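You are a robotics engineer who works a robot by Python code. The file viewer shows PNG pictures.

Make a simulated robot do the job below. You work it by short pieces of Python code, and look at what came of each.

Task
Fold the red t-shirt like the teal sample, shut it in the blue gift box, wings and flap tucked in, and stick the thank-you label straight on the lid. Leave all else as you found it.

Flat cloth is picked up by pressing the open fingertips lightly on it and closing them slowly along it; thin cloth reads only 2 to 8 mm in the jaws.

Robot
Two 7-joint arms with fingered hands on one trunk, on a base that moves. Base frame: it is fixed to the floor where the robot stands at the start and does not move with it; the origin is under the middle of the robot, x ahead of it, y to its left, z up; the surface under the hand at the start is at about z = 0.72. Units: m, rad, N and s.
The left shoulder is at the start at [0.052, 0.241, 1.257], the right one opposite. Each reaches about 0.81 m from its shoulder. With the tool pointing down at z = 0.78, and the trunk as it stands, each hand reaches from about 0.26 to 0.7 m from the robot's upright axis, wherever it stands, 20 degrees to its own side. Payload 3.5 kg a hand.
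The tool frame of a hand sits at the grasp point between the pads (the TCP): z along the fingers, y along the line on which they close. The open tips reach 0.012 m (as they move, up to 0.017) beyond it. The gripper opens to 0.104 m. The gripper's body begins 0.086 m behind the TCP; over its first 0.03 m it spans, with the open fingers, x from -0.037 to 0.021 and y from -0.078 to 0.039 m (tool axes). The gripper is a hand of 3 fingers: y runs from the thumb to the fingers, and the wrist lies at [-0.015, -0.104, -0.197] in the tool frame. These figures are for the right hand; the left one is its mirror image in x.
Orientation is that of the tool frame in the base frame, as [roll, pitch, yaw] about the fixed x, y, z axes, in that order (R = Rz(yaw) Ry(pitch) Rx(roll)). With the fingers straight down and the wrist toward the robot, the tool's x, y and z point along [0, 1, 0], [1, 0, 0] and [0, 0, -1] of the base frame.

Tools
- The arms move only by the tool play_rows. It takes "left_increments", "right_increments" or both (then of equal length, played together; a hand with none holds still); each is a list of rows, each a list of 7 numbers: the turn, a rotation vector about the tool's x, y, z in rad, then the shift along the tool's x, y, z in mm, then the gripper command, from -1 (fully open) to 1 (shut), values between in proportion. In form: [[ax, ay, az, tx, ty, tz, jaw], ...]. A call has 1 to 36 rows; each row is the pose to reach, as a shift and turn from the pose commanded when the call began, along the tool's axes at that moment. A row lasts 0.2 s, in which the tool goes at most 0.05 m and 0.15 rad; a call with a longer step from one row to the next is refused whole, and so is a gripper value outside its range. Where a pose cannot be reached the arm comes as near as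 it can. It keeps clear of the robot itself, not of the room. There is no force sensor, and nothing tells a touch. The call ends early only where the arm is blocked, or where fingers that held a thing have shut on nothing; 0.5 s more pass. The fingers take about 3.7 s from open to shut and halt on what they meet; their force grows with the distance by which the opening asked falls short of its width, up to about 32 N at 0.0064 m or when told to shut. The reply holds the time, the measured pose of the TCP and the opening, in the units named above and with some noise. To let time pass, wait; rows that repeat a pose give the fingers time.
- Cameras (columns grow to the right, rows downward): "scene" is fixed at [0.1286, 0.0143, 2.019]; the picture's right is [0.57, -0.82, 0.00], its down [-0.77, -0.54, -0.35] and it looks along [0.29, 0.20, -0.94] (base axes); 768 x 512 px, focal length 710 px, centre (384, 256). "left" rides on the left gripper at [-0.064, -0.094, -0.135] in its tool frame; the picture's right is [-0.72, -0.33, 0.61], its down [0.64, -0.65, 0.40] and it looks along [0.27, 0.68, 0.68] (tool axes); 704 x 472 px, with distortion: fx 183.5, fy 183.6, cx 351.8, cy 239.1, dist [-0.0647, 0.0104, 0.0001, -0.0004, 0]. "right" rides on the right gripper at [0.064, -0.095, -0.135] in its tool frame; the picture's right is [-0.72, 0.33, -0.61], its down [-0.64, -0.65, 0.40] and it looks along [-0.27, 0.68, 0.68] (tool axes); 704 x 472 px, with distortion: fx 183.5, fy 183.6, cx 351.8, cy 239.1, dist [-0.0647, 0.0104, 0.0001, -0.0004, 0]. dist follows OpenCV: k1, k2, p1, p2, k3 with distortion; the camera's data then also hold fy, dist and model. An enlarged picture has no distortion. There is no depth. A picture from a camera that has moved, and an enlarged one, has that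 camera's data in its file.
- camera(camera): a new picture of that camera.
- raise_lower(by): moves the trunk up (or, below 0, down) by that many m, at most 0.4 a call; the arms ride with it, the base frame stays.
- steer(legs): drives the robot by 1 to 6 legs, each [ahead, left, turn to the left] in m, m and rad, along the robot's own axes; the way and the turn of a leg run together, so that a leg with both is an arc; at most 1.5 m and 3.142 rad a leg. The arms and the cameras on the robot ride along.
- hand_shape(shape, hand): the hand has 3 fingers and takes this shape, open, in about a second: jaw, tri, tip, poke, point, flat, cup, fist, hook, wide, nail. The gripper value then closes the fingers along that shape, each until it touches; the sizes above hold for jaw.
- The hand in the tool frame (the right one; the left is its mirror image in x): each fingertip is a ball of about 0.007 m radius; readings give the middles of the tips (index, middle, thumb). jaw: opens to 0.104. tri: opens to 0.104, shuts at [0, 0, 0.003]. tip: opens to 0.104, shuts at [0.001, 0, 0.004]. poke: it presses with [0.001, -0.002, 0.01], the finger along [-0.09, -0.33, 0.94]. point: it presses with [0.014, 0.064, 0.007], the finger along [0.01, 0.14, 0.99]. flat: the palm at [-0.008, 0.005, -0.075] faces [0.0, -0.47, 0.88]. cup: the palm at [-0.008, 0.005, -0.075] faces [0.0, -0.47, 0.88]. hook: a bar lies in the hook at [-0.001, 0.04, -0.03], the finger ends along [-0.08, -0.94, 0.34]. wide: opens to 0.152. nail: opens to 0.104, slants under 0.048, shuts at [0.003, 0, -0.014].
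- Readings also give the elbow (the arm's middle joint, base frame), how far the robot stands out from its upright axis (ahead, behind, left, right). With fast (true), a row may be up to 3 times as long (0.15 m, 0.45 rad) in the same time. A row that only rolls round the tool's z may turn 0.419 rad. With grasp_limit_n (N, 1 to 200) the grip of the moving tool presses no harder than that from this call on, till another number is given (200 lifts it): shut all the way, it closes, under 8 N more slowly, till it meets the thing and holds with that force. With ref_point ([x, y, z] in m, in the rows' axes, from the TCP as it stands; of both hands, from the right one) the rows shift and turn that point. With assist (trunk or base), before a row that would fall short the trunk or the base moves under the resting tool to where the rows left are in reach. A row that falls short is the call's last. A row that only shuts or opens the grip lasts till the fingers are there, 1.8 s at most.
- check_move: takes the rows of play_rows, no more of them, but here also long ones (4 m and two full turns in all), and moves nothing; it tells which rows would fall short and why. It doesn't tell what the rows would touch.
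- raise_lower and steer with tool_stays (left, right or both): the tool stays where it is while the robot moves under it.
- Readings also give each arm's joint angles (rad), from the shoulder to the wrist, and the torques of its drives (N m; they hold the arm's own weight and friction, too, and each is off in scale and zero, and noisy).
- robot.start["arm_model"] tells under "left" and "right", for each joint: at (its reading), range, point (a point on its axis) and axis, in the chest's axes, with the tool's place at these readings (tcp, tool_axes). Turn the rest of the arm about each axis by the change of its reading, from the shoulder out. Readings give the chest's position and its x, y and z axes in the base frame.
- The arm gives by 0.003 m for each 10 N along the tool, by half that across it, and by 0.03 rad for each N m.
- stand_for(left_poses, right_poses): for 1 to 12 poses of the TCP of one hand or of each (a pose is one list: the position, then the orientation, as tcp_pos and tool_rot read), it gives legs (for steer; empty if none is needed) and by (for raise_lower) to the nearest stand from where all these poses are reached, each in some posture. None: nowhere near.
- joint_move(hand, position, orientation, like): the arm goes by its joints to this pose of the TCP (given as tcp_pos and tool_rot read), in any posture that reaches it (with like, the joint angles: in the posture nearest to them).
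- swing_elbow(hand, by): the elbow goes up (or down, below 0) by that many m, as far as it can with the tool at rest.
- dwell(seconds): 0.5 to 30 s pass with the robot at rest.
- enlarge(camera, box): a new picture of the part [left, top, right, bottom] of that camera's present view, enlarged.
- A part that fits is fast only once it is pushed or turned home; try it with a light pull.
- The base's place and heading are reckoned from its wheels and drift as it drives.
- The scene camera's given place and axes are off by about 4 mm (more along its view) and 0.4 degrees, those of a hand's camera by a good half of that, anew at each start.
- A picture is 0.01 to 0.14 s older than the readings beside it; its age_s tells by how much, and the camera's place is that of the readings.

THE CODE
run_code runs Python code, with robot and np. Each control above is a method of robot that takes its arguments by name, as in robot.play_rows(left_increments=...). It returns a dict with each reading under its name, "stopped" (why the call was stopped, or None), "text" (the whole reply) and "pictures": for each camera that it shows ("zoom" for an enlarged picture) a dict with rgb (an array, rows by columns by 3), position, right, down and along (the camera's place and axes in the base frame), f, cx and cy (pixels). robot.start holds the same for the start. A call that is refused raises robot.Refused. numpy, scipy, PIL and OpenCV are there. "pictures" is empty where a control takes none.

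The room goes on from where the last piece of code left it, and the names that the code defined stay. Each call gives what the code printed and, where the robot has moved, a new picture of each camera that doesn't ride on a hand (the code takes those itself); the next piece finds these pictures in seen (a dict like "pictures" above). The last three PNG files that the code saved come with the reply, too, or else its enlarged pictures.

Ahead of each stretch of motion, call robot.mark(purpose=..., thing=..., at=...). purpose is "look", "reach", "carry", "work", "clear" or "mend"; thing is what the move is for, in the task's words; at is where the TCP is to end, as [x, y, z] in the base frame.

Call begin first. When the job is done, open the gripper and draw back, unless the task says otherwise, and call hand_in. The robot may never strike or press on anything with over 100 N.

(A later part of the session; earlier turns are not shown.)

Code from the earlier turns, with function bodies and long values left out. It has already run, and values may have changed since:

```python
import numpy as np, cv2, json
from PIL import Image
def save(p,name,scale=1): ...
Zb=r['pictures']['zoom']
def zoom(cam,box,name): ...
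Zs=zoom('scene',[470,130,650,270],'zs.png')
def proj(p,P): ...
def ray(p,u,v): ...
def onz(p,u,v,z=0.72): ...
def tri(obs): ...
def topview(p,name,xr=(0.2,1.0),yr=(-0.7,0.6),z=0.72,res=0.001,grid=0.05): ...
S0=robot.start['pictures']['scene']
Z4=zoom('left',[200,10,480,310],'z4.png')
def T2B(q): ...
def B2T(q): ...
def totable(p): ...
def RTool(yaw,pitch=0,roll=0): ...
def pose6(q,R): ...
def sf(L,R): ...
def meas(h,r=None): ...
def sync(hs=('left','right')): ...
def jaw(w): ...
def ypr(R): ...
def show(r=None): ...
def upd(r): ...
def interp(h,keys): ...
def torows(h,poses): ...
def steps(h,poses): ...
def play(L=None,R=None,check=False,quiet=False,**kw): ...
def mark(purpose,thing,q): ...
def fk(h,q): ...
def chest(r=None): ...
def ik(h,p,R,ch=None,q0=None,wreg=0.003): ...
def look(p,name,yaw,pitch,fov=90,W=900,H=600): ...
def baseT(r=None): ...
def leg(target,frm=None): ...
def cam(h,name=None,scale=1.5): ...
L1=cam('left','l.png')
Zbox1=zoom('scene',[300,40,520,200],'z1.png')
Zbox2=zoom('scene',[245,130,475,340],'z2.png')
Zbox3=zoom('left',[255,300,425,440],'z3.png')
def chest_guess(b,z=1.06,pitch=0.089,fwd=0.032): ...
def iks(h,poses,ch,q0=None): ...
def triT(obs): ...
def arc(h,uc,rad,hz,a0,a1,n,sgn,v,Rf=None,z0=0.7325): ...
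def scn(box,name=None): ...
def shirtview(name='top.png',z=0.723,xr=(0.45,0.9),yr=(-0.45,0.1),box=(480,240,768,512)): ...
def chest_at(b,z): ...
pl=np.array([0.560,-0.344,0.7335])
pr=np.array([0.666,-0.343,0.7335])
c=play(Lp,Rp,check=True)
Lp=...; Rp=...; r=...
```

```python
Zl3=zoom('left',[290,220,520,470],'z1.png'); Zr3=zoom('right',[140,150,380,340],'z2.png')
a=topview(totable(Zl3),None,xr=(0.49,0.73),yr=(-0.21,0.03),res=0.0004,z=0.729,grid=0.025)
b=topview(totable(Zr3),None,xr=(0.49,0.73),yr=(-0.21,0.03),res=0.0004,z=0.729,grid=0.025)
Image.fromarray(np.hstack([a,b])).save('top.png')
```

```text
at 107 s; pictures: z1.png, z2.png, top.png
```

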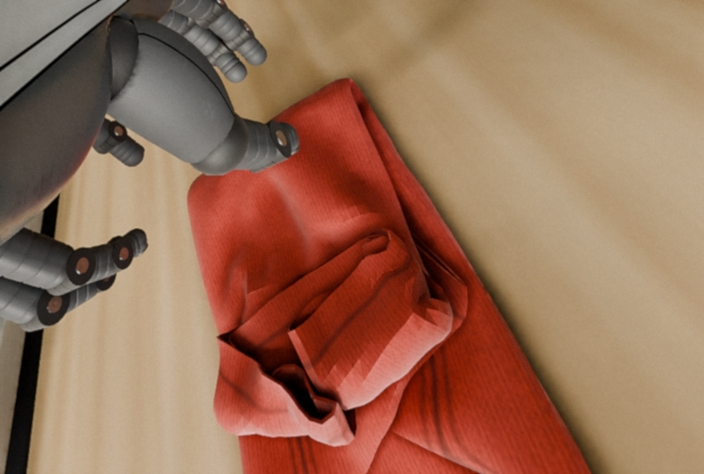

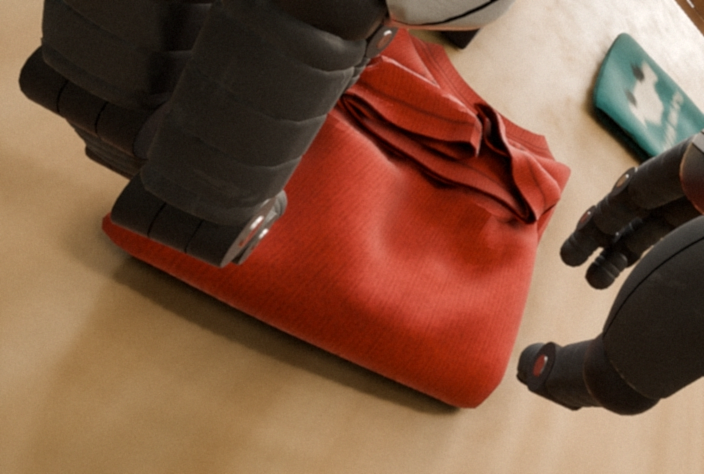

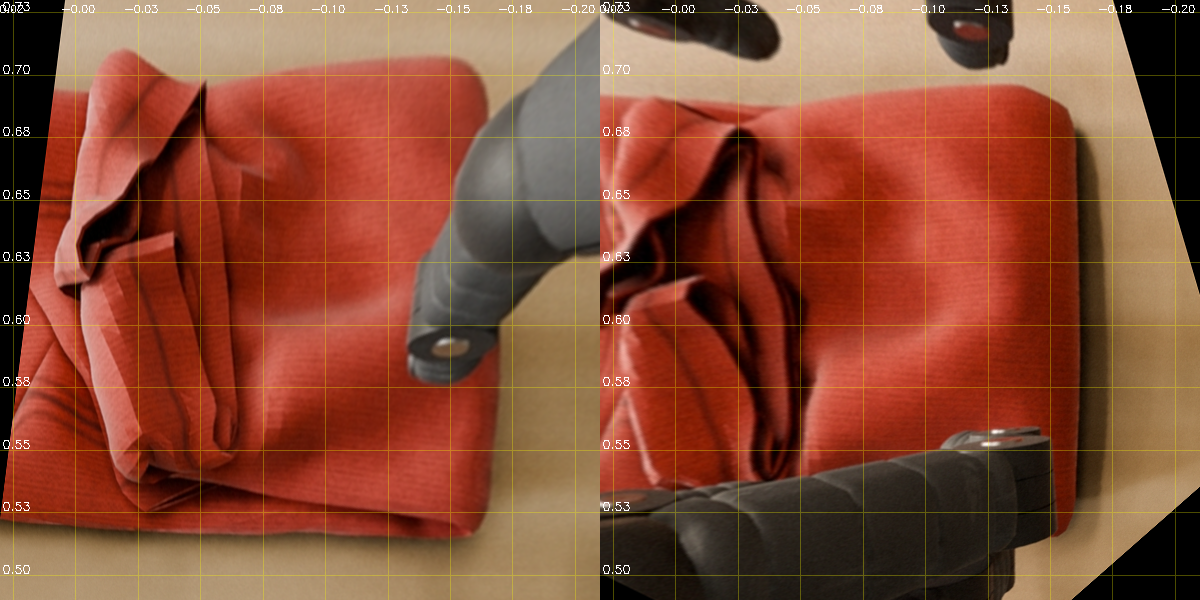

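```python
print('bottom FR',B2T(onz(Zb,356,494)),'bottom BR',B2T(onz(Zbox2,619,285)))
for z in (0.775,0.78,0.785,0.79):
    print(z,'FR',B2T(onz(Zb,352,478,z))[:2],'BR',B2T(onz(Zbox2,627,254,z))[:2],'FL',B2T(onz(Zbox2,131,247,z))[:2],'BL',B2T(onz(Zbox2,372,35,z))[:2], 'FL in',B2T(onz(Zbox2,143,249,z))[:2],'BR in',B2T(onz(Zbox2,615,251,z))[:2])
print('floor BL',B2T(onz(Zbox2,383,83,0.723)),'floor left',B2T(onz(Zbox2,167,272,0.723)),'floor back',B2T(onz(Zbox2,597,268,0.723)))
print('L1: bottom FR',B2T(onz(Zbox3,565,216)),[ (z,B2T(onz(Zbox3,511,230,z))[:2],B2T(onz(Zbox3,151,429,z))[:2],B2T(onz(Zbox3,146,29,z))[:2]) for z in (0.78,0.785)])
print('floor BL (left cam)',B2T(onz(Zbox3,211,33,0.723)))
print('FR top',triT([(Zbox3,511,230),(Z4,533,364)]),'FR bottom',triT([(Zbox3,565,216),(Z4,541,384)]))
print('lid R corner',triT([(Zbox1,573,405),(Z4,328,85),(L1,347/1.5,288/1.5)]),'wing R',triT([(Zbox1,652,500),(Z4,378,59),(L1,392/1.5,263/1.5)]))
print('lid L corner',triT([(Zbox1,203,99),(Z4,197,250)]),'wing L',triT([(Zbox1,132,69),(Z4,194,287)]))
```

```text
bottom FR [0.3274 0.2869 0.72  ] bottom BR [0.5869 0.2862 0.72  ]
0.775 FR [0.3285 0.2919] BR [0.5908 0.2884] FL [0.3259 0.5689] BL [0.5891 0.5671] FL in [0.3313 0.561 ] BR in [0.5862 0.2968]
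0.78 FR [0.3277 0.2909] BR [0.589  0.2874] FL [0.3251 0.5668] BL [0.5872 0.565 ] FL in [0.3305 0.5589] BR in [0.5843 0.2958]
0.785 FR [0.3268 0.2898] BR [0.5871 0.2864] FL [0.3243 0.5647] BL [0.5853 0.5628] FL in [0.3296 0.5568] BR in [0.5825 0.2947]
0.79 FR [0.326  0.2888] BR [0.5852 0.2854] FL [0.3235 0.5625] BL [0.5835 0.5607] FL in [0.3288 0.5547] BR in [0.5806 0.2937]
floor BL [0.5826 0.5503 0.723 ] floor left [0.3399 0.5543 0.723 ] floor back [0.5844 0.3082 0.723 ]
L1: bottom FR [0.3307 0.2831 0.72  ] [(0.78, array([0.3305, 0.2856]), array([0.3286, 0.5723]), array([0.5961, 0.5698])), (0.785, array([0.3299, 0.2829]), array([0.3281, 0.5648]), array([0.5911, 0.5624]))]
floor BL (left cam) [0.5885 0.5487 0.723 ]
FR top (array([0.3291, 0.2822, 0.7851]), [[1.8, 1.5], [-0.9, -0.4]]) FR bottom (array([0.3308, 0.2826, 0.7215]), [[-0.6, -0.3], [0.3, 0.1]])
lid R corner (array([0.5895, 0.2944, 1.034 ]), [[12.4, 7.6], [-2.3, 3.0], [-2.1, 1.8]]) wing R (array([0.5855, 0.2408, 1.0155]), [[5.7, 4.2], [-1.4, 0.9], [-0.8, 1.1]])
lid L corner (array([0.5859, 0.5474, 1.0405]), [[8.3, 3.0], [-2.5, 2.1]]) wing L (array([0.5838, 0.6016, 1.0168]), [[5.3, 1.5], [-1.4, 1.3]])
at 107 s; pictures: none, as the robot has not moved
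```

```python
RLp=RTool(-88,-19,0); RRp=RTool(84,21,-3)
def scoop(h,R,u,w,vin=-0.128,zout=0.7265):
    th=R@np.array([0,-(w/2+0.0075),0.003]); fi=R@np.array([0,(w/2+0.007),0.004])
    outer,inner=(fi,th) if h=='left' else (th,fi)
    return np.array([u,vin-inner[1],zout-outer[2]])
pl=scoop('left',RLp,0.536,0.033); pr=scoop('right',RRp,0.671,0.033); print(pl,pr,scoop('left',RLp,0.536,0.012),scoop('right',RRp,0.671,0.012))
Lp=interp('left',[(5,pl+[0,-0.003,0.035],RLp,jaw(0.034)),(8,pl+[0,-0.001,0.008],None,None),(10,pl,None,None)])
Rp=interp('right',[(5,pr+[0,-0.003,0.035],RRp,jaw(0.034)),(8,pr+[0,-0.001,0.008],None,None),(10,pr,None,None)])
c=play(Lp,Rp,check=True)
if 'every row is in reach' in c['text']:
    mark('reach','red t-shirt',pl)
    r=play(Lp,Rp)
    Zl3=zoom('left',[270,160,460,360],'z1.png'); Zr3=zoom('right',[230,160,440,380],'z2.png')
```

```text
[ 0.536  -0.1517  0.7379] [ 0.671  -0.1512  0.7379] [ 0.536  -0.1417  0.7345] [ 0.671  -0.1415  0.7341]
left max step [0.013 0.071] rows 10
right max step [0.012 0.069] rows 10
every row is in reach
left fingertips at the last pose, as now bent (base frame): [[0.496, -0.26, 0.725], [0.513, -0.262, 0.725], [0.508, -0.21, 0.744]]
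right fingertips at the last pose, as now bent (base frame): [[0.639, -0.229, 0.744], [0.656, -0.234, 0.744], [0.631, -0.281, 0.725]]
t 109.7 stopped None base [0.0465, -0.1567, -0.148] chestT [ 0.1412 -0.1498  1.1253] ax [0.969, -0.1442, -0.2006]
left pos [ 0.5359 -0.1527  0.7392] err mm [-0.1 -1.   1.3] rot err [ 0.002  0.002 -0.004] w 0.0347 elbow [0.438 0.133 1.013]
    q [1.41, 0.222, -1.614, 1.452, 1.321, -1.112, -0.309] tau [11.22, -1.1, 4.45, 1.51, 0.16, 0.07, 0.06] tips [[-0.0063, 0.0231, 0.0039], [0.0112, 0.0244, 0.0037], [-0.0004, -0.0247, 0.003]]
right pos [ 0.6711 -0.1517  0.741 ] err mm [ 0.1 -0.4  3.1] rot err [ 0.  0. -0.] w 0.0333 elbow [ 0.409 -0.432  0.948]
    q [1.103, 0.229, -0.972, 0.862, 1.808, -0.941, -1.384] tau [10.88, -1.32, 1.49, 1.82, 0.01, 0.22, -0.11] tips [[0.0054, 0.0234, 0.0039], [-0.0104, 0.0241, 0.0046], [0.0005, -0.0238, 0.0027]]
at 110 s; pictures: scene, z1.png, z2.png
```

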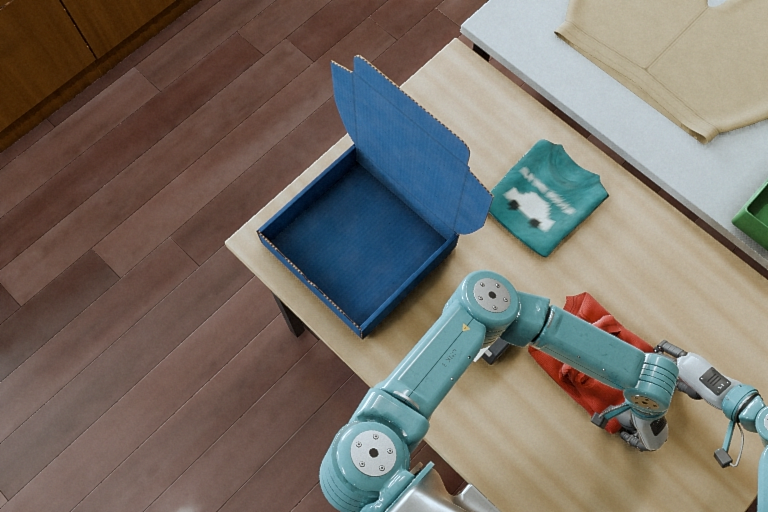

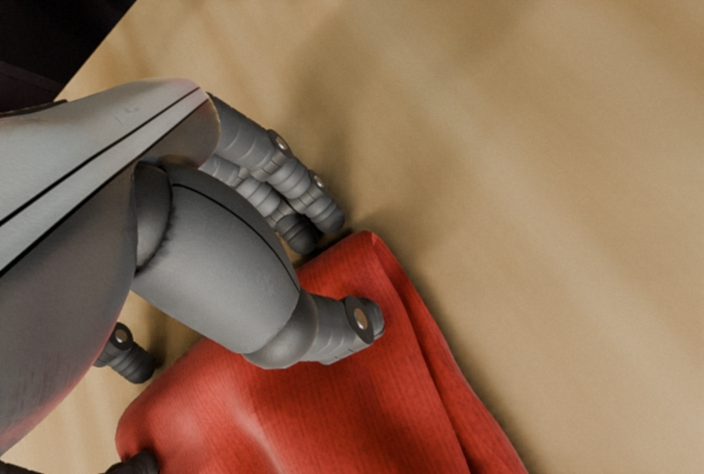

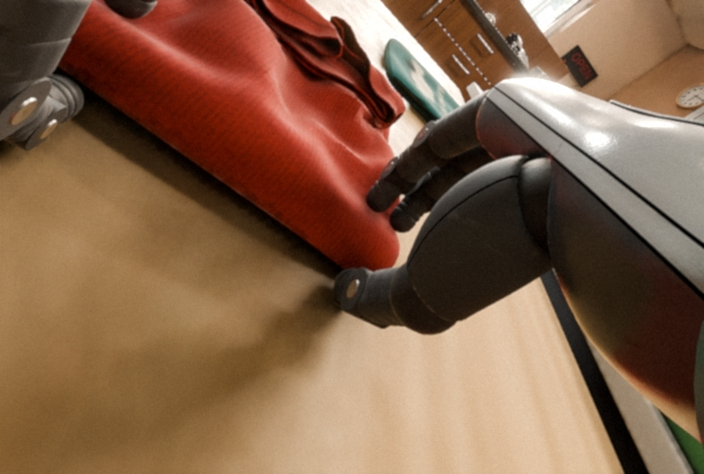

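```python
def scoop_rows(h,yaw,roll,u,zout,zin=0.7372):
    out=[]
    ws=[0.034,0.034]+[0.034*(1-k/8) for k in range(1,9)]+[0,0]
    for i,w in enumerate(ws):
        we=max(w,0.011); pit=min(21,np.degrees(np.arcsin((zin-zout)/(we+0.0145))))
        if i==0: pit=(pit+20)/2
        R=RTool(yaw,-pit+1.2 if h=='left' else pit+1.2,roll)
        out.append((scoop(h,R,u,we,zout=zout),R,jaw(w)))
    return out
mark('carry','red t-shirt',[0.38,0.47,0.755])
r=play(scoop_rows('left',-88,0,0.536,0.7267),scoop_rows('right',84,-3,0.671,0.7282))
Zl3=zoom('left',[270,160,460,360],'z1.png'); Zr3=zoom('right',[230,160,440,380],'z2.png')
```

```text
t 113.5 stopped None base [0.0465, -0.1566, -0.148] chestT [ 0.1414 -0.1496  1.1251] ax [0.9689, -0.1441, -0.201]
left pos [ 0.5365 -0.1422  0.7361] err mm [ 0.5 -1.   1.4] rot err [ 0.     0.002 -0.001] w 0.005 elbow [0.438 0.14  1.015]
    q [1.417, 0.243, -1.63, 1.463, 1.332, -1.107, -0.318] tau [10.98, -0.93, 4.07, 1.11, 0.13, 0.03, 0.05] tips [[-0.0062, 0.0097, 0.0039], [0.0111, 0.0101, 0.0027], [-0.0013, -0.0078, 0.0008]]
right pos [ 0.6706 -0.1409  0.7374] err mm [-0.4  0.1  1.6] rot err [ 0.    -0.001 -0.006] w 0.0061 elbow [ 0.411 -0.424  0.948]
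    q [1.108, 0.204, -0.993, 0.829, 1.843, -0.923, -1.419] tau [12.08, -0.44, 2.37, 1.98, 0.25, 0.18, -0.06] tips [[0.0047, 0.0134, 0.0038], [-0.0109, 0.0078, 0.0028], [0.005, -0.0041, -0.0007]]
at 114 s; pictures: scene, z1.png, z2.png
```

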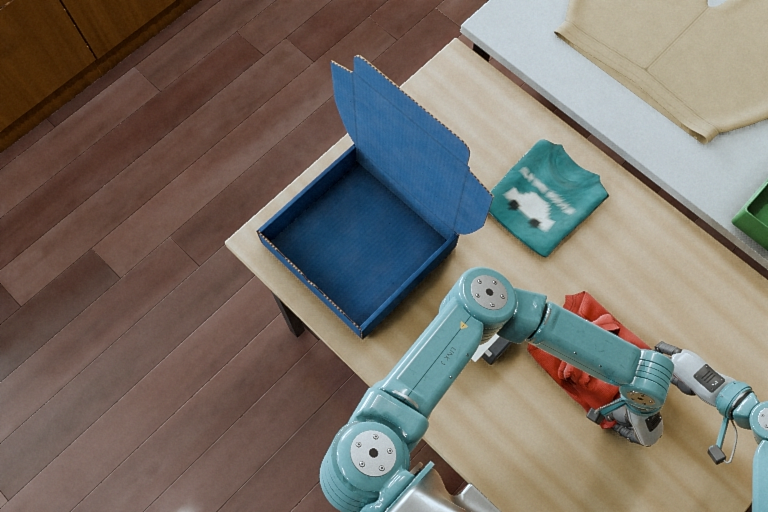

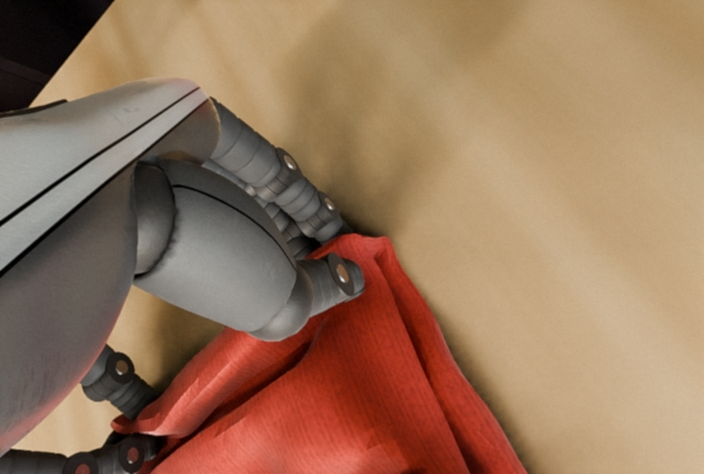

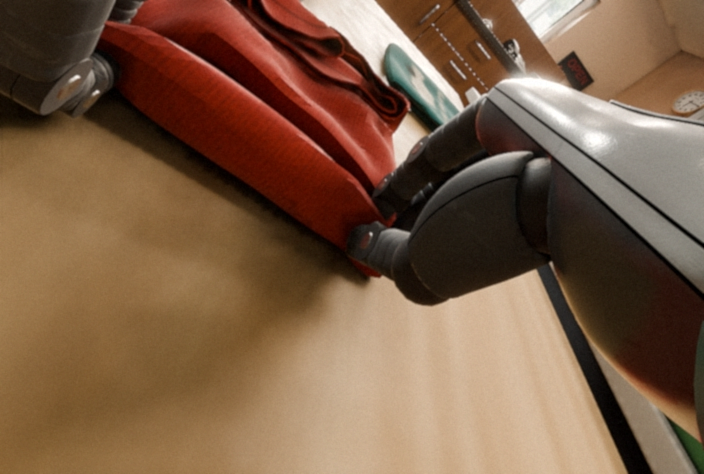

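```python
print('cabinet foot',B2T(onz(S0,100,72,0)),B2T(onz(S0,0,150,0)))
Lp=interp('left',[(4,[0.534,-0.145,0.775],RTool(-88,-17,0),None),(10,[0.515,-0.16,0.85],RTool(-86,-8,0),None),(18,[0.47,-0.19,0.935],RTool(-85,0,0),None)])
Rp=interp('right',[(4,[0.670,-0.144,0.776],RTool(84,19,-3),None),(10,[0.652,-0.159,0.851],RTool(82,10,-4),None),(18,[0.607,-0.189,0.936],RTool(80,2,-6),None)])
c=play(Lp,Rp,check=True)
if 'every row is in reach' in c['text']:
    r=play(Lp[:6],Rp[:6])
    if not r['stopped'] and min(r['left_gripper_width'],r['right_gripper_width'])>0.001:
        r=play(Lp[6:],Rp[6:])
    L8=cam('left','l.png'); R8=cam('right','r.png')
```

```text
cabinet foot [0.4746 1.7099 0.    ] [0.0663 1.7034 0.    ]
left max step [0.014 0.027] rows 18
right max step [0.014 0.027] rows 18
every row is in reach
left fingertips at the last pose, as now bent (base frame): [[0.427, -0.272, 0.931], [0.444, -0.273, 0.932], [0.433, -0.256, 0.934]]
right fingertips at the last pose, as now bent (base frame): [[0.568, -0.27, 0.932], [0.582, -0.28, 0.934], [0.562, -0.286, 0.935]]
t 115.3 stopped None base [0.0465, -0.1566, -0.148] chestT [ 0.1425 -0.1496  1.124 ] ax [0.9686, -0.144, -0.2027]
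left pos [ 0.5306 -0.1498  0.7995] err mm [ 0.5 -1.1  0.3] rot err [ 0.    -0.001 -0.001] w 0.0035 elbow [0.44  0.165 1.035]
    q [1.478, 0.326, -1.531, 1.632, 1.386, -1.141, -0.255] tau [12.57, -1.43, 5.75, 1.35, 0.35, 0.31, 0.06] tips [[-0.0062, 0.009, 0.0036], [0.0097, 0.0087, 0.0038], [-0.0013, -0.0077, 0.0016]]
right pos [ 0.6661 -0.1477  0.8004] err mm [-0.6 -0.1  0.3] rot err [-0.002  0.006 -0.001] w 0.0054 elbow [ 0.423 -0.461  0.978]
    q [1.227, 0.335, -1.11, 1.134, 1.716, -0.918, -1.03] tau [14.14, -0.44, 4.56, 2.0, 0.56, 0.6, -0.12] tips [[0.0047, 0.0134, 0.0038], [-0.011, 0.0068, 0.0028], [0.005, -0.0041, -0.0007]]
t 118.3 stopped None base [0.0465, -0.1566, -0.148] chestT [ 0.1419 -0.1494  1.1252] ax [0.9689, -0.1441, -0.2013]
left pos [ 0.4705 -0.1906  0.9349] err mm [ 0.5 -0.6 -0.1] rot err [0.002 0.    0.002] w 0.0035 elbow [0.442 0.186 1.077]
    q [1.595, 0.4, -1.342, 1.991, 1.442, -1.138, 0.07] tau [10.85, -0.73, 5.79, 0.32, 0.17, 0.71, 0.11] tips [[-0.0063, 0.0094, 0.0052], [0.0097, 0.0087, 0.0038], [-0.0022, -0.0069, 0.0025]]
right pos [ 0.6067 -0.1893  0.936 ] err mm [-0.3 -0.3  0. ] rot err [-0.003 -0.     0.001] w 0.0046 elbow [ 0.429 -0.524  1.064]
    q [1.52, 0.562, -1.196, 1.696, 1.508, -1.15, -0.358] tau [12.85, -0.21, 5.76, -0.2, 0.11, 0.64, -0.12] tips [[0.0058, 0.0118, 0.0039], [-0.0103, 0.007, 0.0023], [0.0042, -0.0043, 0.001]]
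at 119 s; pictures: scene, l.png, r.png
```

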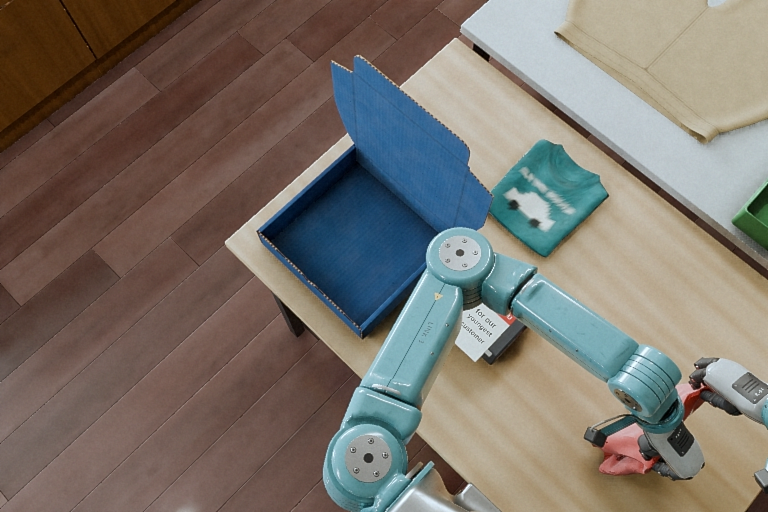

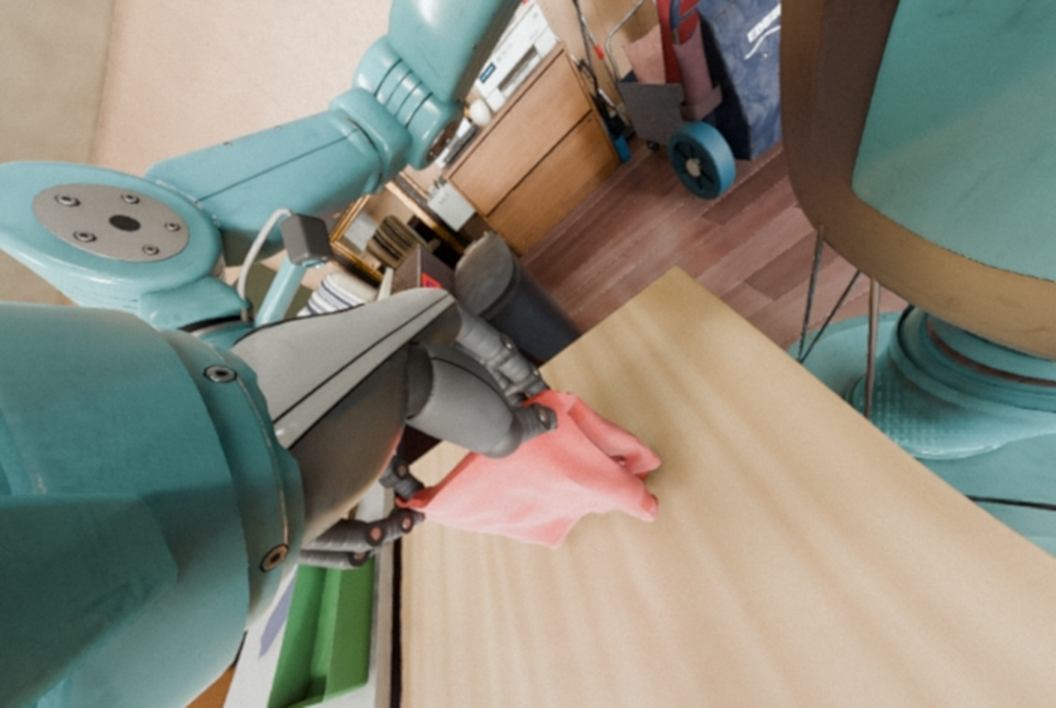

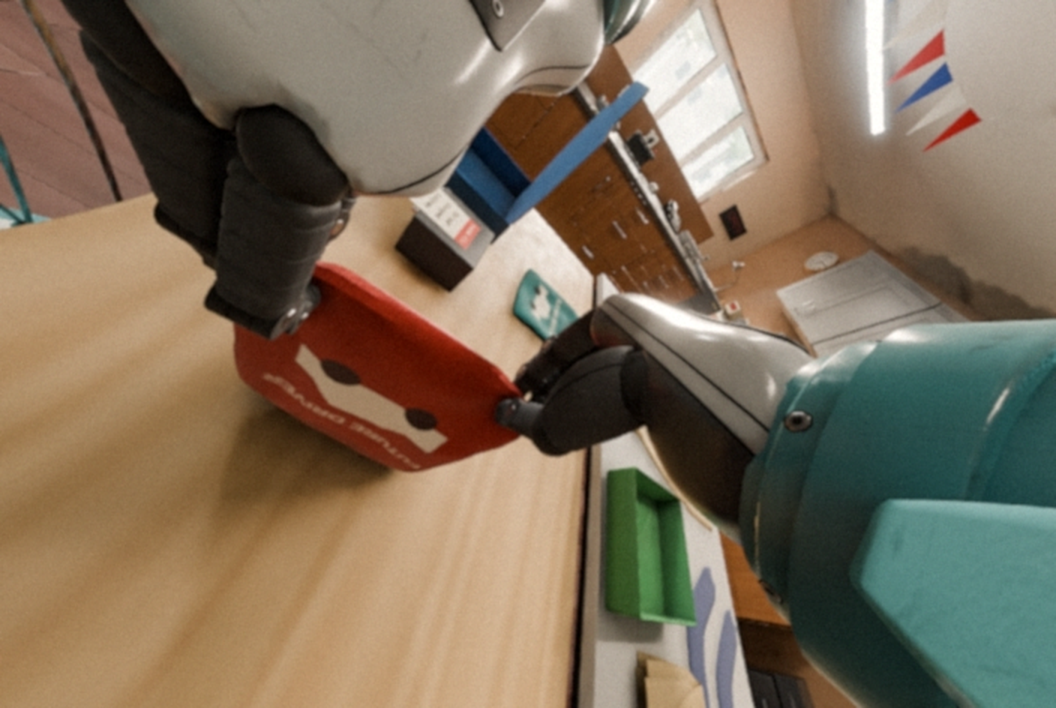

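```python
r=upd(robot.raise_lower(by=0.13)); sync(); show()
Lp=interp('left',[(3,[0.45,-0.195,1.066],RTool(-84,0,0),None),(9,[0.383,-0.215,1.066],RTool(-82,0,0),None)])
Rp=interp('right',[(3,[0.587,-0.194,1.067],RTool(80,1,-6),None),(9,[0.520,-0.214,1.067],RTool(78,0,-8),None)])
c=play(Lp,Rp,check=True)
if 'every row is in reach' in c['text']:
    r=play(Lp,Rp)
    L8=cam('left'); R8=cam('right')
    Zl3=zoom('left',[250,230,490,410],'z1.png'); Zr3=zoom('right',[130,150,380,350],'z2.png')
```

```text
t 121.3 stopped None base [0.0466, -0.1566, -0.148] chestT [ 0.1032 -0.15    1.2544] ax [0.9849, -0.1465, -0.0925]
left pos [ 0.4709 -0.1909  1.0637] err mm [0. 0. 0.] rot err [0. 0. 0.] w 0.0035 elbow [0.399 0.164 1.163]
    q [1.311, 0.319, -1.129, 1.836, 1.381, -1.318, -0.105] tau [11.95, -0.61, 5.49, 1.65, 0.13, 0.55, 0.11] tips [[-0.0063, 0.0094, 0.0052], [0.0097, 0.0087, 0.0038], [-0.0022, -0.0069, 0.0025]]
right pos [ 0.6072 -0.1887  1.0641] err mm [0. 0. 0.] rot err [0. 0. 0.] w 0.0046 elbow [ 0.398 -0.48   1.153]
    q [1.25, 0.386, -0.899, 1.492, 1.347, -1.361, -0.524] tau [14.39, 0.4, 4.96, 1.86, 0.19, 0.62, -0.04] tips [[0.0058, 0.0118, 0.0039], [-0.0103, 0.007, 0.0023], [0.0042, -0.0043, 0.001]]
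left max step [0.014 0.006] rows 9
right max step [0.014 0.009] rows 9
every row is in reach
left fingertips at the last pose, as now bent (base frame): [[0.337, -0.282, 1.062], [0.353, -0.283, 1.063], [0.342, -0.267, 1.065]]
right fingertips at the last pose, as now bent (base frame): [[0.478, -0.281, 1.064], [0.49, -0.292, 1.067], [0.472, -0.296, 1.067]]
t 123.9 stopped None base [0.0465, -0.1566, -0.148] chestT [ 0.1026 -0.1499  1.2545] ax [0.9849, -0.1465, -0.0919]
left pos [ 0.3826 -0.215   1.0669] err mm [-0.4  0.   0.9] rot err [0.    0.    0.002] w 0.0035 elbow [0.4   0.148 1.156]
    q [1.295, 0.265, -1.189, 2.131, 1.21, -1.37, 0.293] tau [10.17, -1.2, 5.16, 0.94, 0.09, 0.77, 0.04] tips [[-0.0063, 0.0094, 0.0052], [0.0097, 0.0087, 0.0038], [-0.0022, -0.0069, 0.0025]]
right pos [ 0.5193 -0.2137  1.0683] err mm [-0.7  0.3  1.3] rot err [-0.007  0.002  0.009] w 0.0045 elbow [ 0.366 -0.534  1.138]
    q [1.143, 0.581, -0.876, 1.979, 1.283, -1.408, -0.215] tau [11.67, 0.05, 4.72, 0.35, -0.13, 0.63, -0.08] tips [[0.0058, 0.0118, 0.0039], [-0.0103, 0.007, 0.0023], [0.0042, -0.0043, 0.001]]
at 125 s; pictures: scene, z1.png, z2.png
```

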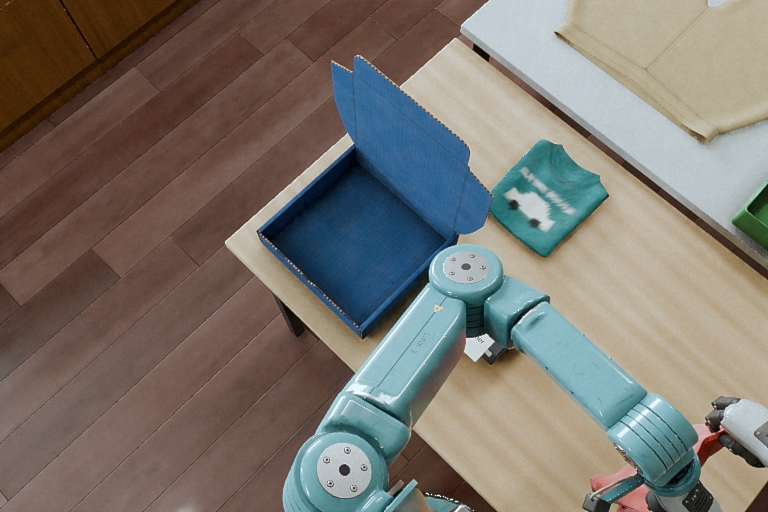

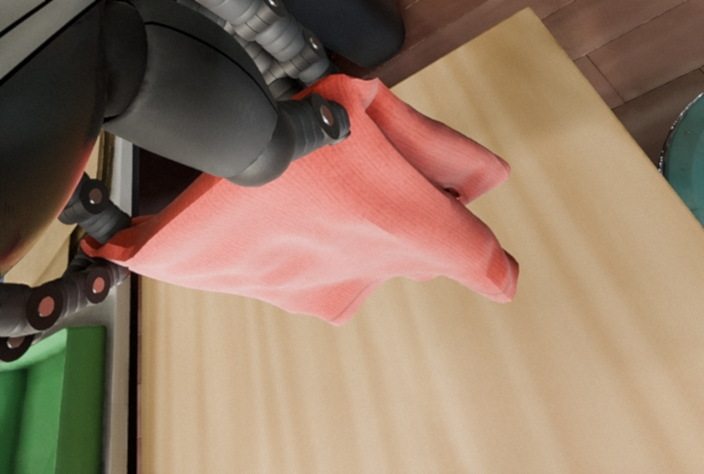

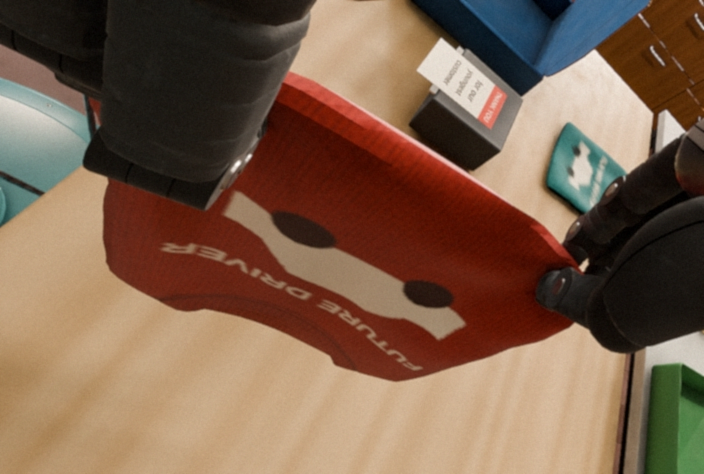

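```python
Zs1=scn([575,425,705,512],'z1.png')
print('near shoulder',triT([(Zl3,510,168),(Zr3,107,263)]))
for z in (0.84,0.85,0.86,0.87,0.89): print(z,'hem near',B2T(onz(Zl3,512,301,z))[:2],B2T(onz(Zl3,519,264,z))[:2],'hem far',B2T(onz(Zl3,338,325,z))[:2],'far shoulder',B2T(onz(Zr3,396,380,z))[:2],'collar',B2T(onz(Zr3,195,311,z))[:2],B2T(onz(Zr3,335,366,z))[:2])
```

```text
near shoulder (array([ 0.3632, -0.2263,  0.8502]), [[1.2, -2.5], [5.6, -0.4]])
0.84 hem near [ 0.4077 -0.1525] [ 0.3924 -0.1703] hem far [ 0.5473 -0.1747] far shoulder [ 0.5472 -0.2334] collar [ 0.4092 -0.2341] [ 0.5003 -0.2379]
0.85 hem near [ 0.4049 -0.1518] [ 0.3901 -0.1692] hem far [ 0.5407 -0.1735] far shoulder [ 0.5436 -0.235 ] collar [ 0.4094 -0.2357] [ 0.498  -0.2394]
0.86 hem near [ 0.4022 -0.1512] [ 0.3877 -0.1681] hem far [ 0.5341 -0.1723] far shoulder [ 0.5399 -0.2366] collar [ 0.4097 -0.2373] [ 0.4956 -0.2409]
0.87 hem near [ 0.3994 -0.1506] [ 0.3853 -0.167 ] hem far [ 0.5274 -0.171 ] far shoulder [ 0.5363 -0.2382] collar [ 0.41   -0.2388] [ 0.4933 -0.2423]
0.89 hem near [ 0.3938 -0.1494] [ 0.3806 -0.1648] hem far [ 0.5142 -0.1686] far shoulder [ 0.529  -0.2414] collar [ 0.4105 -0.242 ] [ 0.4887 -0.2453]
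at 125 s; pictures: z1.png
```

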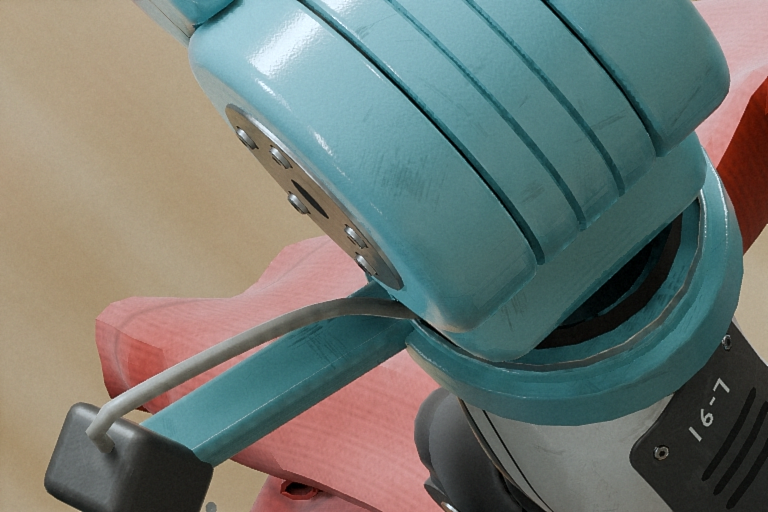

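```python
w1=B2T(onz(Zs,212,273,0.733)); w2=B2T(onz(Zs,291,339,0.733)); print('sample wheels',w1,w2,np.linalg.norm(w1-w2),'fold edge',B2T(onz(Zs,230,400,0.726)),'collar',B2T(onz(Zs,392,53,0.726)),B2T(onz(Zs,529,165,0.726)),'shoulder',B2T(onz(Zs,564,240,0.726)),B2T(onz(Zs,312,37,0.726)))
for z in (0.98,0.99,1.0,1.01,1.02):
    a=B2T(onz(Zr3,304,229,z)); b=B2T(onz(Zr3,428,293,z)); print(z,a,b,np.linalg.norm(a-b))
print(B2T(Zr3['position']),B2T(Zl3['position']))
Zl4=zoom('left',[370,240,450,350],'z1.png'); Zr4=zoom('right',[130,220,300,330],'z2.png')
```

```text
sample wheels [0.7277 0.2636 0.733 ] [0.7277 0.2077 0.733 ] 0.05594588777283244 fold edge [0.6808 0.2091 0.726 ] collar [0.906 0.281 0.726] [0.9041 0.1815 0.726 ] shoulder [0.8812 0.1392 0.726 ] [0.8824 0.32   0.726 ]
0.98 [ 0.426  -0.2095  0.98  ] [ 0.4927 -0.2108  0.98  ] 0.0667232028467095
0.99 [ 0.4256 -0.2133  0.99  ] [ 0.4892 -0.2145  0.99  ] 0.06358032942010985
1.0 [ 0.4253 -0.2171  1.    ] [ 0.4857 -0.2183  1.    ] 0.06043745599351032
1.01 [ 0.4249 -0.2209  1.01  ] [ 0.4822 -0.222   1.01  ] 0.05729458256691073
1.02 [ 0.4246 -0.2246  1.02  ] [ 0.4787 -0.2257  1.02  ] 0.05415170914031114
[ 0.4187 -0.29    1.1923] [ 0.3066 -0.1303  1.203 ]
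at 125 s; pictures: z1.png, z2.png
```

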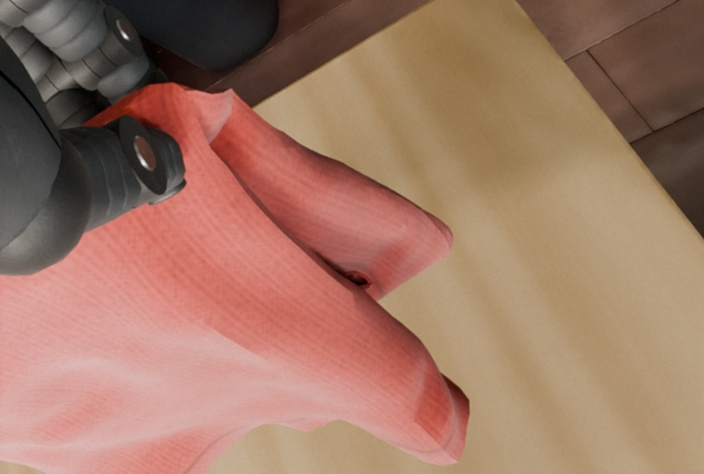

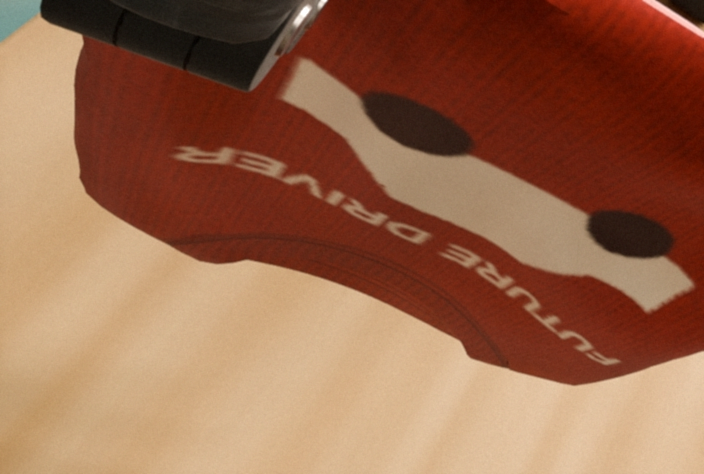

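```python
for b,z in (([0.068,0.315,0.0],1.125),([0.068,0.315,0.0],1.16),([0.068,0.40,0.0],1.16)):
  ch=chest_at(b,z); print(b,z)
  iks('left',[([0.383,0.27,0.94],RTool(-82)),([0.383,0.36,0.84],RTool(-84)),([0.383,0.43,0.775],RTool(-86)),([0.383,0.51,0.755],RTool(-86))],ch)
  iks('right',[([0.52,0.27,0.94],RTool(78,0,-8)),([0.52,0.36,0.84],RTool(78,-5,-8)),([0.52,0.43,0.775],RTool(78,-10,-8)),([0.52,0.51,0.755],RTool(78,-12,-8))],ch)
```

```text
[0.068, 0.315, 0.0] 1.125
l [0.383 0.27  0.94 ] q [ 1.36  0.31 -1.15  2.31  1.18 -1.45  0.41] e 0.000 0.000 elbow [0.44 0.62 1.01]
l [0.383 0.36  0.84 ] q [ 1.1   0.73 -1.24  2.43  1.08 -1.19  0.09] e 0.000 0.000 elbow [0.36 0.74 0.98]
l [0.383 0.43  0.775] q [ 0.96  1.01 -1.31  2.36  1.13 -0.92 -0.26] e 0.000 0.000 elbow [0.29 0.8  0.99]
l [0.383 0.51  0.755] q [ 0.9   1.27 -1.31  2.29  1.38 -0.75 -0.64] e 0.000 0.000 elbow [0.24 0.84 1.04]
r [0.52 0.27 0.94] q [ 1.23  0.52 -0.88  2.1   1.23 -1.47 -0.09] e 0.000 0.000 elbow [ 0.4  -0.06  1.  ]
r [0.52 0.36 0.84] q [ 1.15  0.26 -1.13  1.85  0.92 -1.38 -0.06] e 0.000 0.000 elbow [0.41 0.02 0.96]
r [0.52  0.43  0.775] q [ 1.13  0.   -1.27  1.51  0.8  -1.3  -0.08] e 0.000 0.000 elbow [0.41 0.1  0.95]
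r [0.52  0.51  0.755] q [ 1.16 -0.31 -1.31  1.08  0.77 -1.2  -0.13] e 0.000 0.000 elbow [0.39 0.19 0.97]
[0.068, 0.315, 0.0] 1.16
l [0.383 0.27  0.94 ] q [ 1.26  0.35 -1.22  2.28  1.1  -1.38  0.34] e 0.000 0.000 elbow [0.41 0.63 1.03]
l [0.383 0.36  0.84 ] q [ 1.03  0.74 -1.32  2.34  1.02 -1.09  0.02] e 0.000 0.000 elbow [0.34 0.74 1.01]
l [0.383 0.43  0.775] q [ 0.92  0.98 -1.38  2.25  1.1  -0.84 -0.32] e 0.000 0.000 elbow [0.29 0.79 1.02]
l [0.383 0.51  0.755] q [ 0.87  1.2  -1.39  2.17  1.37 -0.69 -0.71] e 0.000 0.000 elbow [0.24 0.83 1.06]
r [0.52 0.27 0.94] q [ 1.14  0.54 -0.92  2.05  1.17 -1.4  -0.16] e 0.000 0.000 elbow [ 0.38 -0.06  1.02]
r [0.52 0.36 0.84] q [ 1.07  0.25 -1.15  1.78  0.88 -1.3  -0.13] e 0.000 0.000 elbow [0.39 0.02 0.98]
r [0.52  0.43  0.775] q [ 1.05 -0.02 -1.27  1.4   0.77 -1.21 -0.15] e 0.000 0.000 elbow [0.39 0.11 0.97]
r [0.52  0.51  0.755] q [ 1.09 -0.34 -1.3   0.92  0.75 -1.1  -0.22] e 0.000 0.000 elbow [0.37 0.2  1.  ]
[0.068, 0.4, 0.0] 1.16
l [0.383 0.27  0.94 ] q [ 1.31  0.07 -1.29  2.04  1.02 -1.37  0.39] e 0.000 0.000 elbow [0.43 0.63 1.04]
l [0.383 0.36  0.84 ] q [ 1.11  0.43 -1.41  2.19  0.91 -1.15  0.2 ] e 0.000 0.000 elbow [0.38 0.74 0.99]
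l [0.383 0.43  0.775] q [ 1.01  0.69 -1.49  2.18  0.92 -0.92 -0.04] e 0.000 0.000 elbow [0.34 0.81 0.99]
l [0.383 0.51  0.755] q [ 0.99  0.95 -1.52  2.19  1.06 -0.75 -0.29] e 0.000 0.000 elbow [0.3  0.87 1.02]
r [0.52 0.27 0.94] q [ 1.05  0.79 -0.79  2.11  1.34 -1.35 -0.33] e 0.000 0.000 elbow [ 0.34 -0.04  1.03]
r [0.52 0.36 0.84] q [ 0.98  0.49 -1.04  1.94  0.97 -1.3  -0.24] e 0.000 0.000 elbow [0.36 0.04 0.98]
r [0.52  0.43  0.775] q [ 0.97  0.24 -1.18  1.66  0.79 -1.26 -0.22] e 0.000 0.000 elbow [0.37 0.11 0.96]
r [0.52  0.51  0.755] q [ 1.   -0.04 -1.25  1.34  0.72 -1.22 -0.2 ] e 0.000 0.000 elbow [0.38 0.2  0.96]
at 125 s; pictures: none, as the robot has not moved
```

```python
def heading():
    c,C=chest(); return np.arctan2(C[1,0],C[0,0])
def drive(du,dv,dth=0.0,**kw):
    h=heading(); lg=leg([du,dv,h+dth],frm=[0,0,h])
    r=upd(robot.steer(legs=[lg],**kw))
    if not kw.get('tool_stays'): sync()
    return r
mark('carry','red t-shirt',[0.383,0.25,1.066])
r=drive(0.0,0.467); show()
L9=cam('left'); R9=cam('right')
Zl3=zoom('left',[250,200,560,472],'z1.png'); Zr3=zoom('right',[100,100,400,370],'z2.png')
```

```text
t 128.0 stopped None base [0.1177, 0.3057, -0.135] chestT [0.0997 0.3222 1.2545] ax [0.987, -0.1321, -0.0919]
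left pos [0.3809 0.2613 1.0669] err mm [0. 0. 0.] rot err [0. 0. 0.] w 0.0035 elbow [0.393 0.625 1.156]
    q [1.295, 0.265, -1.187, 2.131, 1.211, -1.37, 0.291] tau [10.65, -1.77, 5.11, 0.96, 0.0, 0.63, 0.1] tips [[-0.0063, 0.0094, 0.0052], [0.0097, 0.0087, 0.0038], [-0.0022, -0.0069, 0.0025]]
right pos [0.5174 0.2643 1.069 ] err mm [0. 0. 0.] rot err [0. 0. 0.] w 0.0045 elbow [ 0.369 -0.058  1.138]
    q [1.145, 0.579, -0.876, 1.977, 1.285, -1.408, -0.215] tau [10.83, 1.16, 5.27, 0.62, -0.13, 0.84, -0.07] tips [[0.0058, 0.0118, 0.0039], [-0.0103, 0.007, 0.0023], [0.0042, -0.0043, 0.001]]
at 129 s; pictures: scene, z1.png, z2.png
```

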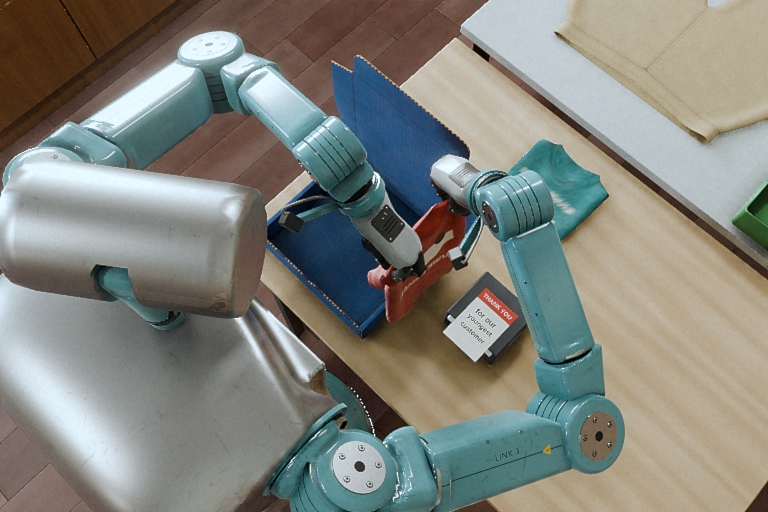

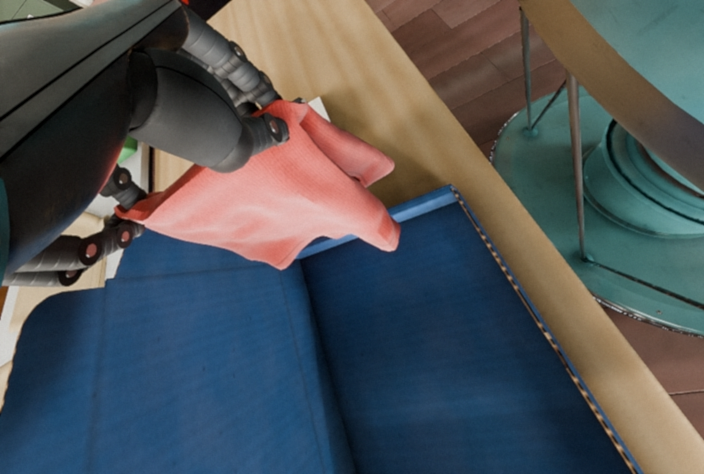

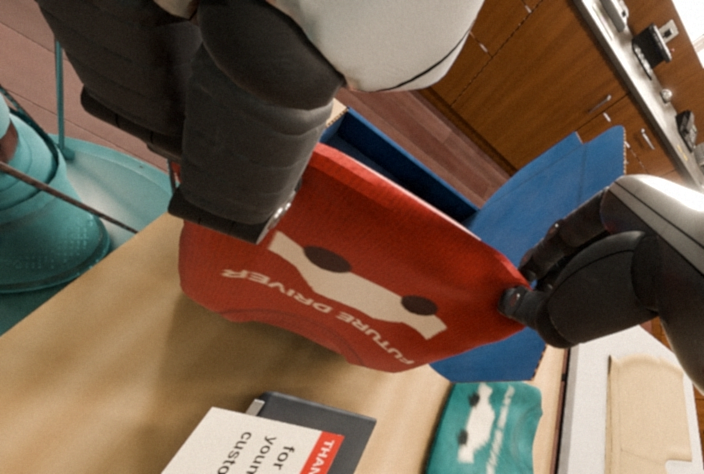

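```python
print('box FR top',B2T(onz(Zl3,451,185,0.785)),'inner',B2T(onz(Zl3,457,199,0.785)),'front wall pt',B2T(onz(Zl3,640,470,0.785)),'floor back',B2T(onz(Zl3,356,470,0.723)))
print('label BL',B2T(onz(Zr3,213,407,0.798)),'was',B2T([0.4487,0.1071,0.7978]),'TL',B2T(onz(Zr3,343,435,0.7995)),'was',B2T([0.5592,0.0881,0.7995]))
topview(totable(L9),'top.png',xr=(0.28,0.64),yr=(0.2,0.62),res=0.0006,z=0.785,grid=0.025)
print(heading())
```

```text
box FR top [0.3295 0.2831 0.785 ] inner [0.3321 0.2978 0.785 ] front wall pt [0.3251 0.4851 0.785 ] floor back [0.5861 0.5027 0.723 ]
label BL [0.4287 0.178  0.798 ] was [0.4258 0.1775 0.7978] TL [0.539  0.1788 0.7995] was [0.5379 0.1764 0.7995]
0.027521055002010998
at 129 s; pictures: top.png
```

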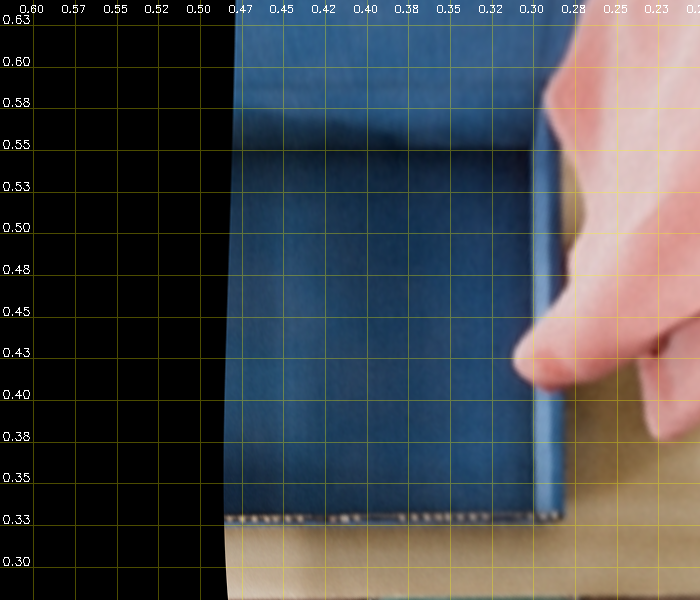

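```python
mark('carry','red t-shirt',[0.383,0.505,0.757])
r=upd(robot.raise_lower(by=-0.06)); sync(); show()
ul,ur=0.384,0.521
Lp=interp('left',[(6,[ul,0.283,0.94],RTool(-83,0,0),None),(11,[ul,0.325,0.875],RTool(-84,1,0),None),(17,[ul,0.385,0.815],RTool(-85,2,0),None)])
Rp=interp('right',[(6,[ur,0.284,0.941],RTool(79,-2,-8),None),(11,[ur,0.326,0.876],RTool(79,-5,-8),None),(17,[ur,0.386,0.816],RTool(79,-8,-8),None)])
c=play(Lp,Rp,check=True)
if 'every row is in reach' in c['text']:
    r=play(Lp,Rp)
    L9=cam('left','l.png'); R9=cam('right','r.png'); Zs1=scn([270,150,500,340],'z1.png')
```

```text
t 130.2 stopped None base [0.1178, 0.3062, -0.135] chestT [0.1154 0.3235 1.1938] ax [0.9818, -0.1314, -0.1368]
left pos [0.3803 0.2623 1.0086] err mm [0. 0. 0.] rot err [0. 0. 0.] w 0.0035 elbow [0.407 0.617 1.081]
    q [1.293, 0.234, -1.147, 2.183, 1.173, -1.445, 0.33] tau [9.39, -1.12, 4.6, 0.89, -0.14, 0.8, 0.06] tips [[-0.0063, 0.0094, 0.0052], [0.0097, 0.0087, 0.0038], [-0.0022, -0.0069, 0.0025]]
right pos [0.5165 0.2654 1.0105] err mm [0. 0. 0.] rot err [0. 0. 0.] w 0.0045 elbow [ 0.381 -0.057  1.068]
    q [1.152, 0.576, -0.831, 2.049, 1.264, -1.456, -0.175] tau [10.18, 0.23, 4.7, -0.18, -0.29, 0.85, -0.09] tips [[0.0058, 0.0118, 0.0039], [-0.0103, 0.007, 0.0023], [0.0042, -0.0043, 0.001]]
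left max step [0.016 0.005] rows 17
right max step [0.016 0.01 ] rows 17
every row is in reach
left fingertips at the last pose, as now bent (base frame): [[0.434, 0.309, 0.809], [0.45, 0.308, 0.81], [0.44, 0.325, 0.811]]
right fingertips at the last pose, as now bent (base frame): [[0.575, 0.309, 0.808], [0.588, 0.3, 0.812], [0.57, 0.295, 0.813]]
t 134.3 stopped None base [0.1178, 0.3062, -0.135] chestT [0.116  0.3233 1.1937] ax [0.9818, -0.1314, -0.1374]
left pos [0.384  0.385  0.8132] err mm [-0.   0.  -1.8] rot err [ 0.002  0.002 -0.002] w 0.0035 elbow [0.289 0.758 1.02 ]
    q [0.874, 0.766, -1.325, 2.157, 1.044, -0.923, -0.251] tau [7.68, 1.01, 4.0, 3.44, 0.2, 0.5, 0.14] tips [[-0.0063, 0.0094, 0.0052], [0.0097, 0.0087, 0.0038], [-0.0022, -0.0069, 0.0025]]
right pos [0.5208 0.3855 0.8142] err mm [-0.2 -0.5 -1.8] rot err [ 0.003 -0.    -0.002] w 0.0045 elbow [0.374 0.064 0.996]
    q [0.97, 0.176, -1.178, 1.564, 0.808, -1.223, -0.234] tau [10.55, -2.21, 4.44, 3.05, -0.07, 0.72, -0.06] tips [[0.0058, 0.0118, 0.0039], [-0.0103, 0.007, 0.0023], [0.0051, -0.0048, 0.001]]
at 134 s; pictures: scene, l.png, r.png, z1.png
```

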